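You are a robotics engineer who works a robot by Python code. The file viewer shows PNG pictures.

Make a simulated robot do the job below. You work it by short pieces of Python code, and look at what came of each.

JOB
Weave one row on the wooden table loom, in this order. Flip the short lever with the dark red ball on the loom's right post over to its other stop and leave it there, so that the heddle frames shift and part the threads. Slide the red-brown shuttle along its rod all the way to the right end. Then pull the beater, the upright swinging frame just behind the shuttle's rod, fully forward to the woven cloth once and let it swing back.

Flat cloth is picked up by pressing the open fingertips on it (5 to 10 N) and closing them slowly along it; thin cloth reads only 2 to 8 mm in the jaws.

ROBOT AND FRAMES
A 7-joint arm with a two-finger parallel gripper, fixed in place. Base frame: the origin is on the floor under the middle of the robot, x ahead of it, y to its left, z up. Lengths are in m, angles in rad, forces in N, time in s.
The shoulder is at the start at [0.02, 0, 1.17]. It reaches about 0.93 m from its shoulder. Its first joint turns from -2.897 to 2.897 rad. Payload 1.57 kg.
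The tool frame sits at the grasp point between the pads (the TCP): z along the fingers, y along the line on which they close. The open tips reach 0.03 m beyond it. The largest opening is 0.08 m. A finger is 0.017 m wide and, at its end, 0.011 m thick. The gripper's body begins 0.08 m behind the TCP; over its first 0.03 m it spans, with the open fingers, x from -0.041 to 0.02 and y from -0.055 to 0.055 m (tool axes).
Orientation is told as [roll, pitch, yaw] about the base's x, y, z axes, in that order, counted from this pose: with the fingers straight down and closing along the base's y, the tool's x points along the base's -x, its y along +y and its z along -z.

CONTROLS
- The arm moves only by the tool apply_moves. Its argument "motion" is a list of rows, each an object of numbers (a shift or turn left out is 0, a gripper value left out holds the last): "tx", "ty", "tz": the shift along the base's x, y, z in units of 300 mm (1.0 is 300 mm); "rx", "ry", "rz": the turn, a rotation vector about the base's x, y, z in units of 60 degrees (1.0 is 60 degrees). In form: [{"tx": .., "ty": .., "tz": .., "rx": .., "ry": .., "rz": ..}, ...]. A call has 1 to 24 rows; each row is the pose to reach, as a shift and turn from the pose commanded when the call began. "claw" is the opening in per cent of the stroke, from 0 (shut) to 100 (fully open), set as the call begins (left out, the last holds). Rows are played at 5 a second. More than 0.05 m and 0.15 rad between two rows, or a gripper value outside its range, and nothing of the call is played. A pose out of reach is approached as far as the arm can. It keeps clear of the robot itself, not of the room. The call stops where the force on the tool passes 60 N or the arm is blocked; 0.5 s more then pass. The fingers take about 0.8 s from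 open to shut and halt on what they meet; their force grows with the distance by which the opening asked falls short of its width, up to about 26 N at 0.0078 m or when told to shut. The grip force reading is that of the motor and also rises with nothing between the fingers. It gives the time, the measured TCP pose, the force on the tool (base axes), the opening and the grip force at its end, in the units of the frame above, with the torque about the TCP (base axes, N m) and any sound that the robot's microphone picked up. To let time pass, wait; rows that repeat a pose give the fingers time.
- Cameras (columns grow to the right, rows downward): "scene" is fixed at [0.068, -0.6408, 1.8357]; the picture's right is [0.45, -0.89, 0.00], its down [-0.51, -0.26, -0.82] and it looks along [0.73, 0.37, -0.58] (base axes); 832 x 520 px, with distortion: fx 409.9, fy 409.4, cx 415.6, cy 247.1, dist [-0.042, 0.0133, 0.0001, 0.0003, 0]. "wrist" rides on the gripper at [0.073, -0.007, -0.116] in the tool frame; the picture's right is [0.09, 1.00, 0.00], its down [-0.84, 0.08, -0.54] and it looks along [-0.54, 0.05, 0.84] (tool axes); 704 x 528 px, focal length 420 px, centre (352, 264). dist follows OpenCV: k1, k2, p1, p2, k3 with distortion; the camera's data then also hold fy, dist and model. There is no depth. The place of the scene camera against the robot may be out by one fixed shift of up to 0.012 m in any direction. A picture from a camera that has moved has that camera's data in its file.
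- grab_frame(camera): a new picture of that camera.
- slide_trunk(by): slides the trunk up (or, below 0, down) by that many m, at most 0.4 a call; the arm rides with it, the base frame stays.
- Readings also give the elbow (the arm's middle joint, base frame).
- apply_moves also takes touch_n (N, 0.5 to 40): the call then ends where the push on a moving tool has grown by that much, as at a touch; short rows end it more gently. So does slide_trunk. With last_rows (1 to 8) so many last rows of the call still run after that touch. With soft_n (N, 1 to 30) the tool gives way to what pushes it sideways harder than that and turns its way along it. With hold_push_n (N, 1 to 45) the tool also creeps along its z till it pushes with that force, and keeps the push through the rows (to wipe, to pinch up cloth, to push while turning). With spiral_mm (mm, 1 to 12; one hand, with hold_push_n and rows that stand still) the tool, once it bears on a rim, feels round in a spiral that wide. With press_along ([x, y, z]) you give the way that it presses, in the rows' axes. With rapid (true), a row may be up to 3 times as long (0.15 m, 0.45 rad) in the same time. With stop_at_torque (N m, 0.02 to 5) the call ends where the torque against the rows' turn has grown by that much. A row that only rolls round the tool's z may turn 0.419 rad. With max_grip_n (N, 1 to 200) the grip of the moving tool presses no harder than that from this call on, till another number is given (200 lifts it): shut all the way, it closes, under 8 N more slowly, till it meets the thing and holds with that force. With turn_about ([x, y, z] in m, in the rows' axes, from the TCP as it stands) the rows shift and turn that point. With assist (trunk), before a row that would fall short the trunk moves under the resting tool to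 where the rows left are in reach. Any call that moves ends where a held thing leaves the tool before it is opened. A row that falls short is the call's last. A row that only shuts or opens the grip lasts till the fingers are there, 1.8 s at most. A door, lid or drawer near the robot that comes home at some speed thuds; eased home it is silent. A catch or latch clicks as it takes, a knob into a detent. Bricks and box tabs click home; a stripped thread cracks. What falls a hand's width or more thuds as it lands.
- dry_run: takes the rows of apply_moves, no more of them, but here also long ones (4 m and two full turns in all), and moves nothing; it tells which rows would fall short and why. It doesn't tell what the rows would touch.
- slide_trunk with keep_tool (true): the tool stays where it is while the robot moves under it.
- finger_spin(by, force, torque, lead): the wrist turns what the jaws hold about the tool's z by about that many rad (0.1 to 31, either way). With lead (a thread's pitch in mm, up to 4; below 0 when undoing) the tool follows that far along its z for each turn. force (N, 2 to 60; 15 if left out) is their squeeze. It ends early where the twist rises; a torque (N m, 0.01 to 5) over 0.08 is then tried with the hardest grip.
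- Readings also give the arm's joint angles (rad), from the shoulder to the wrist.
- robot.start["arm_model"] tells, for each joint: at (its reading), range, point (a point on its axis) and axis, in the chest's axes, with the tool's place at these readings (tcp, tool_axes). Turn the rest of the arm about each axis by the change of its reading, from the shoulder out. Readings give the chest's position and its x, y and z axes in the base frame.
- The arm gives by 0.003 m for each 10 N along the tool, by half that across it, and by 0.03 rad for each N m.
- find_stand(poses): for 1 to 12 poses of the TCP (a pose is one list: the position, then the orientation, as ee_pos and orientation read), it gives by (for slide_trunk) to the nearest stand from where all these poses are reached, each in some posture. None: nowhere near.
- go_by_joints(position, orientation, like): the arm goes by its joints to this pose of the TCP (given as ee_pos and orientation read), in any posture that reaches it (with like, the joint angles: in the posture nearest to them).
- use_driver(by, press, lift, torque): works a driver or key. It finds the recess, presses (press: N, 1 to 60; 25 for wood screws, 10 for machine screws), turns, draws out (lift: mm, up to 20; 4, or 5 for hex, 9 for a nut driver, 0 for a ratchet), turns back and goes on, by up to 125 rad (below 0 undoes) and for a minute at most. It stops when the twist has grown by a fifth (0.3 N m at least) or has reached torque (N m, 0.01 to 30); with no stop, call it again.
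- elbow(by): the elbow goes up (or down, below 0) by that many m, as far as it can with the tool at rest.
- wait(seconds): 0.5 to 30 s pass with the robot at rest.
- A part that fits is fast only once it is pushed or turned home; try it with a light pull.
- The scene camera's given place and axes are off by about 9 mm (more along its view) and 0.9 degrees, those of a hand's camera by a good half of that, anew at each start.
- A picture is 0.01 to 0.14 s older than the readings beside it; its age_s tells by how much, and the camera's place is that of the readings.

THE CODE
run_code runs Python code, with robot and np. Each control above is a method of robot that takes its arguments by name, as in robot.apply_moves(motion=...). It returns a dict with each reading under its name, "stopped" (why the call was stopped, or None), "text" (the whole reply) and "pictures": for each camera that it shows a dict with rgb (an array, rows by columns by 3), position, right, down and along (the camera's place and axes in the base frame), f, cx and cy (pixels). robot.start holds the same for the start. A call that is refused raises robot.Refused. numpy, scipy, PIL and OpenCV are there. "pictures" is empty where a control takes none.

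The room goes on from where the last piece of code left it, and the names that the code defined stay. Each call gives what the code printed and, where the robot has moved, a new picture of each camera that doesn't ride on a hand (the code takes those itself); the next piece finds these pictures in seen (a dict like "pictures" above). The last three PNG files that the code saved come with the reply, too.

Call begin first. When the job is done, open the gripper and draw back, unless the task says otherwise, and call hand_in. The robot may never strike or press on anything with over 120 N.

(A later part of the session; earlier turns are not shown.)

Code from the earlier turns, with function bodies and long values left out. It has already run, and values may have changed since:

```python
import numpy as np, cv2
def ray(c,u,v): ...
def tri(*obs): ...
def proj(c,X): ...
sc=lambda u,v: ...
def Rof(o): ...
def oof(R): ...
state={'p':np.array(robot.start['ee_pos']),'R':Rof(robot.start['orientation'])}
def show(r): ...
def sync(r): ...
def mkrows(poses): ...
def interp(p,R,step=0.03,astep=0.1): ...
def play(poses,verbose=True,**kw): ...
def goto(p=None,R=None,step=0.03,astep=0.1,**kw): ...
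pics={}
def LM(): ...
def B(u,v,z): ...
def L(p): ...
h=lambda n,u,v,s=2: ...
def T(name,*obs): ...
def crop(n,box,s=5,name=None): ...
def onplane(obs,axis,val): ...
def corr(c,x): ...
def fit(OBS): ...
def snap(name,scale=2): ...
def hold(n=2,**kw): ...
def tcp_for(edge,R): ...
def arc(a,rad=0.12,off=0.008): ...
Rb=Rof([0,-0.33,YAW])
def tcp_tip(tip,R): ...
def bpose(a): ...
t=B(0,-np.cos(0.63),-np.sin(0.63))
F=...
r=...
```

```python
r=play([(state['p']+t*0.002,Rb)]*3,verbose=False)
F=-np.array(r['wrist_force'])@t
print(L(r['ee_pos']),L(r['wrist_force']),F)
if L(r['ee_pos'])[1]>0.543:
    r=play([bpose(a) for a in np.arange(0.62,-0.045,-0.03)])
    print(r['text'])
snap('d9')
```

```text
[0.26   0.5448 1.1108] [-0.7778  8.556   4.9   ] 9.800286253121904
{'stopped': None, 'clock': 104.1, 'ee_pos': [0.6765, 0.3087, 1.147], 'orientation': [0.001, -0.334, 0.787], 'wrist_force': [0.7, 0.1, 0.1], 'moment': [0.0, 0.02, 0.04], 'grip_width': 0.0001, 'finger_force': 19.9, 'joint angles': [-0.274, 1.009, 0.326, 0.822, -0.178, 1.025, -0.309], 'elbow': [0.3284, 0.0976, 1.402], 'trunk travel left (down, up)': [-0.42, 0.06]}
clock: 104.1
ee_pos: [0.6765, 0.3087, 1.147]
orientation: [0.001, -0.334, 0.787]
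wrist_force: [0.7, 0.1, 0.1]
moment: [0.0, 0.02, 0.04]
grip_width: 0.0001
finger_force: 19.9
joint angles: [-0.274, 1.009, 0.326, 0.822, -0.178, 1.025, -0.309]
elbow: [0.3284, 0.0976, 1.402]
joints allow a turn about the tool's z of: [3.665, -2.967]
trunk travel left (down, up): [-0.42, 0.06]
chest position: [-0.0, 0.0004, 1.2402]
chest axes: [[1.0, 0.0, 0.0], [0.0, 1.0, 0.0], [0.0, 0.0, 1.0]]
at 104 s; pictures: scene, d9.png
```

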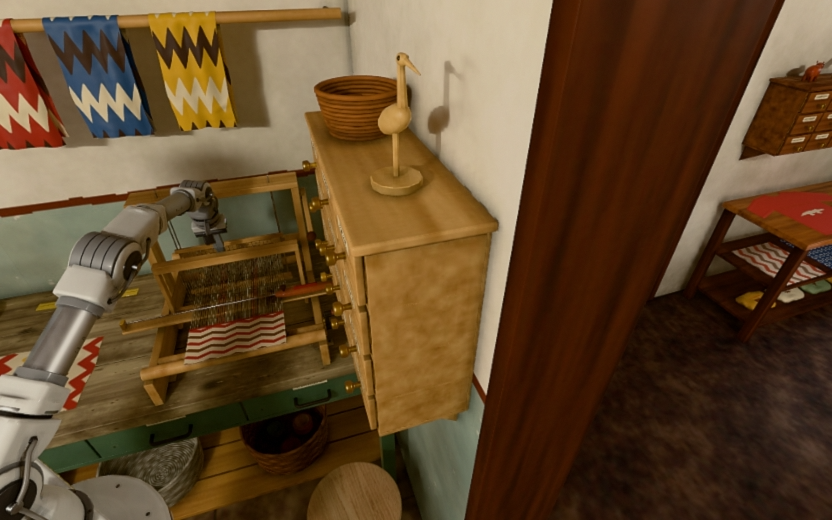

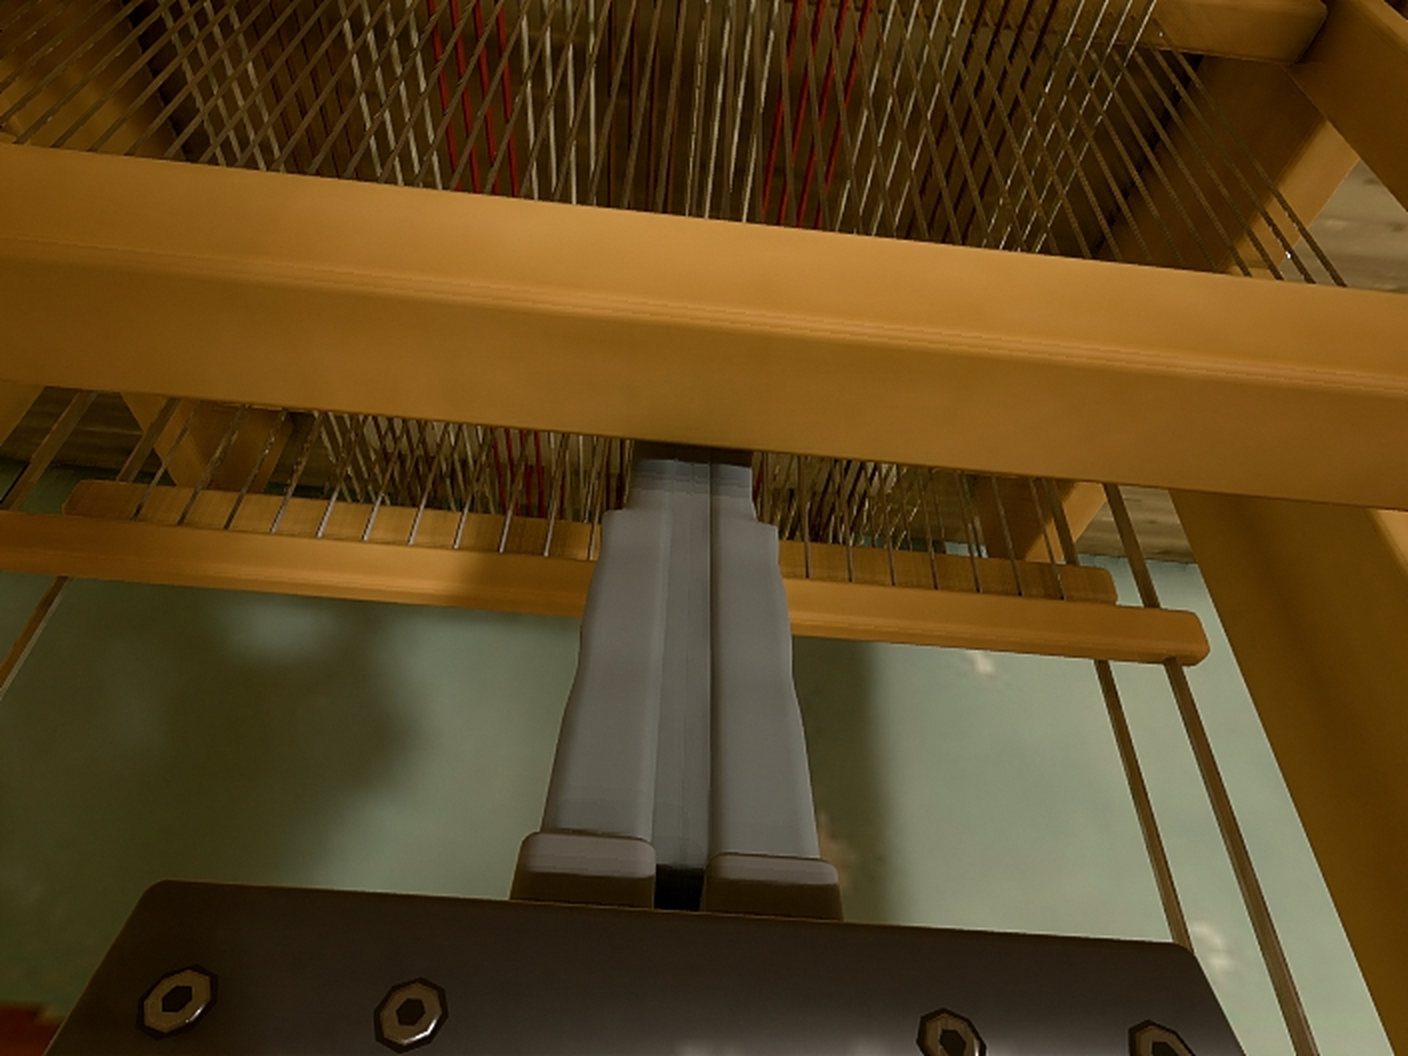

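```python
goto(tcp_tip(B(0.26,0.688,1.18),Rb),Rb,step=0.008,touch_n=4)
goto(tcp_tip(B(0.26,0.60,1.20),Rb),Rb,step=0.02)
goto(B(0.33,0.42,1.33),Rof([0,-0.3,0.5]),step=0.025,claw=100)
robot.wait(seconds=2)
snap('e1')
print('ball predicted',proj(pics['e1'],B(0.5235,0.641,1.167))*2+.5,'knob',proj(pics['e1'],B(0.418,0.605,1.029))*2+.5,'bar',proj(pics['e1'],B(0.480,0.656,1.139))*2+.5)
goto(B(0.14,0.40,1.40),Rof([0,-0.1,0.3]),step=0.03)
snap('e2')
```

```text
{'stopped': None, 'clock': 107.1, 'ee_pos': [0.6654, 0.2927, 1.2079], 'orientation': [0.001, -0.334, 0.787], 'wrist_force': [0.0, -0.1, 0.5], 'moment': [0.0, 0.0, -0.03], 'grip_width': 0.0001, 'finger_force': 20.6, 'joint angles': [-0.248, 0.899, 0.339, 0.855, -0.161, 1.103, -0.316], 'elbow': [0.3084, 0.0844, 1.438], 'trunk travel left (down, up)': [-0.42, 0.06]}
{'stopped': None, 'clock': 108.6, 'ee_pos': [0.5995, 0.2331, 1.2297], 'orientation': [0.001, -0.335, 0.787], 'wrist_force': [0.1, -0.6, -0.5], 'moment': [-0.01, 0.03, -0.01], 'grip_width': 0.0001, 'finger_force': 20.4, 'joint angles': [-0.093, 0.606, 0.377, 1.326, -0.098, 0.934, -0.368], 'elbow': [0.247, 0.0358, 1.5176], 'trunk travel left (down, up)': [-0.42, 0.06]}
{'stopped': None, 'clock': 110.8, 'ee_pos': [0.5307, 0.0622, 1.3288], 'orientation': [0.001, -0.307, 0.504], 'wrist_force': [0.8, -0.4, -0.3], 'moment': [-0.02, 0.01, -0.01], 'grip_width': 0.0801, 'finger_force': 0.1, 'joint angles': [0.188, 0.232, 0.307, 1.562, 0.056, 1.077, -0.422], 'elbow': [0.134, -0.012, 1.5855], 'trunk travel left (down, up)': [-0.42, 0.06]}
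ball predicted [433.0718 594.7508] knob [630.8833 349.5806] bar [529.2011 562.2676]
{'stopped': None, 'clock': 114.6, 'ee_pos': [0.3814, 0.185, 1.4014], 'orientation': [-0.004, -0.105, 0.304], 'wrist_force': [0.5, -0.3, -0.2], 'moment': [0.01, 0.04, -0.01], 'grip_width': 0.0801, 'finger_force': 0.0, 'joint angles': [-0.059, 0.024, 0.433, 1.573, -0.031, 1.447, 0.19], 'elbow': [0.0599, 0.0143, 1.598], 'trunk travel left (down, up)': [-0.42, 0.06]}
at 115 s; pictures: scene, e1.png, e2.png
```

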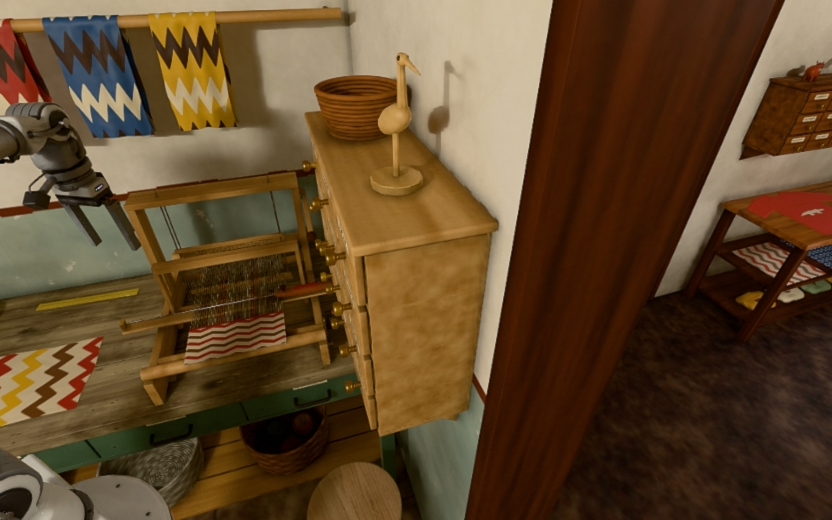

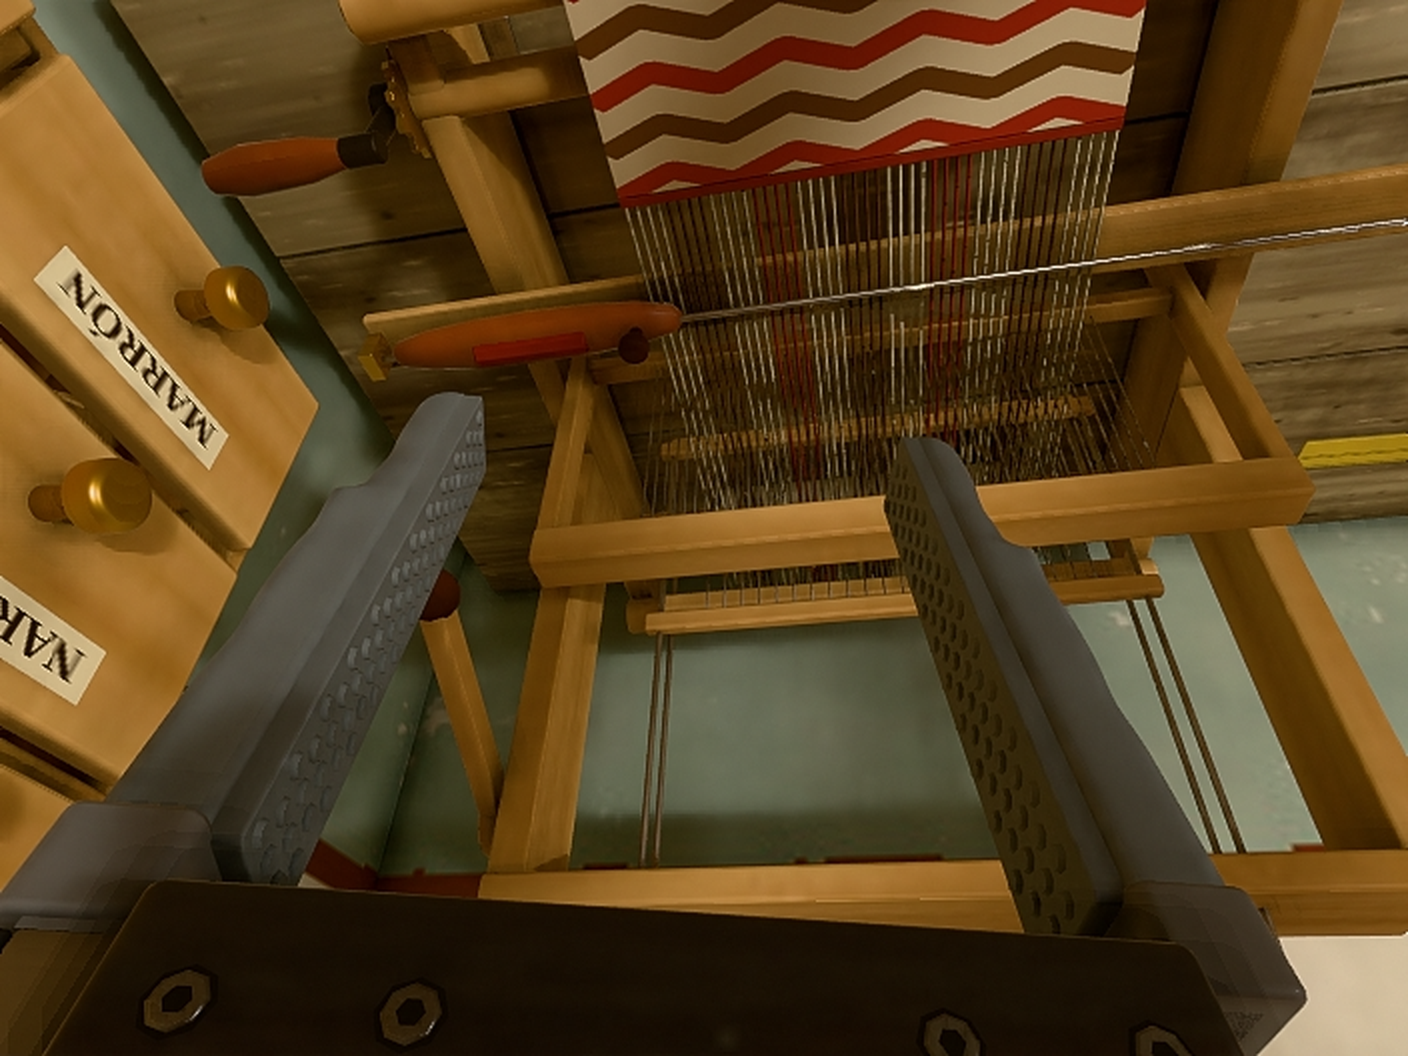

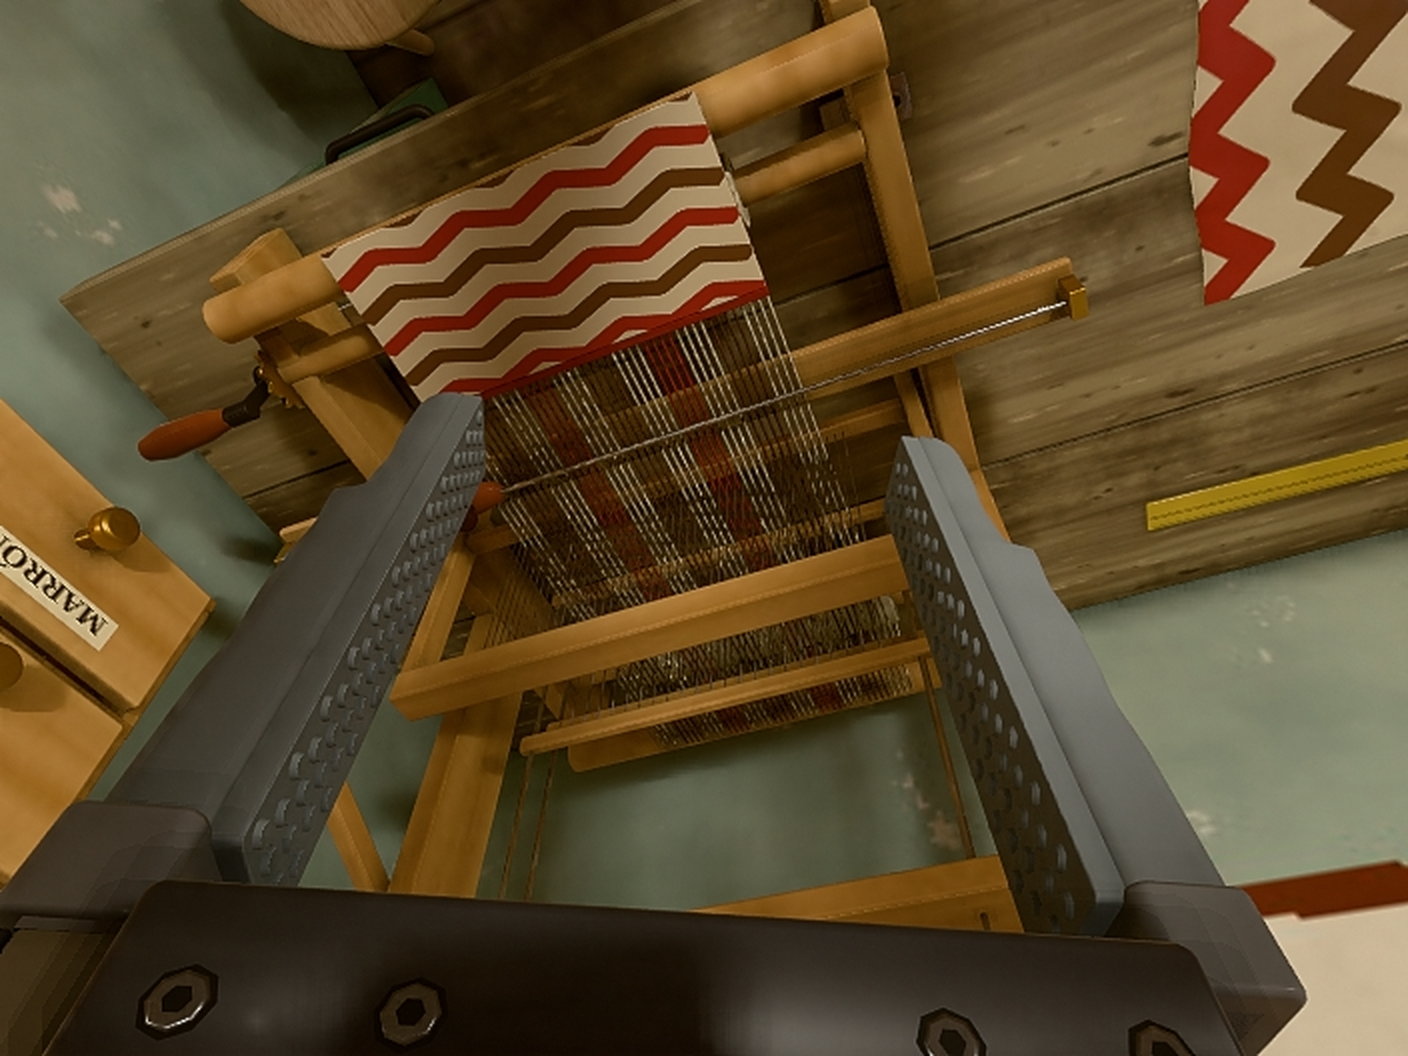

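Request:
hand_in()

```text
Handed in.
```

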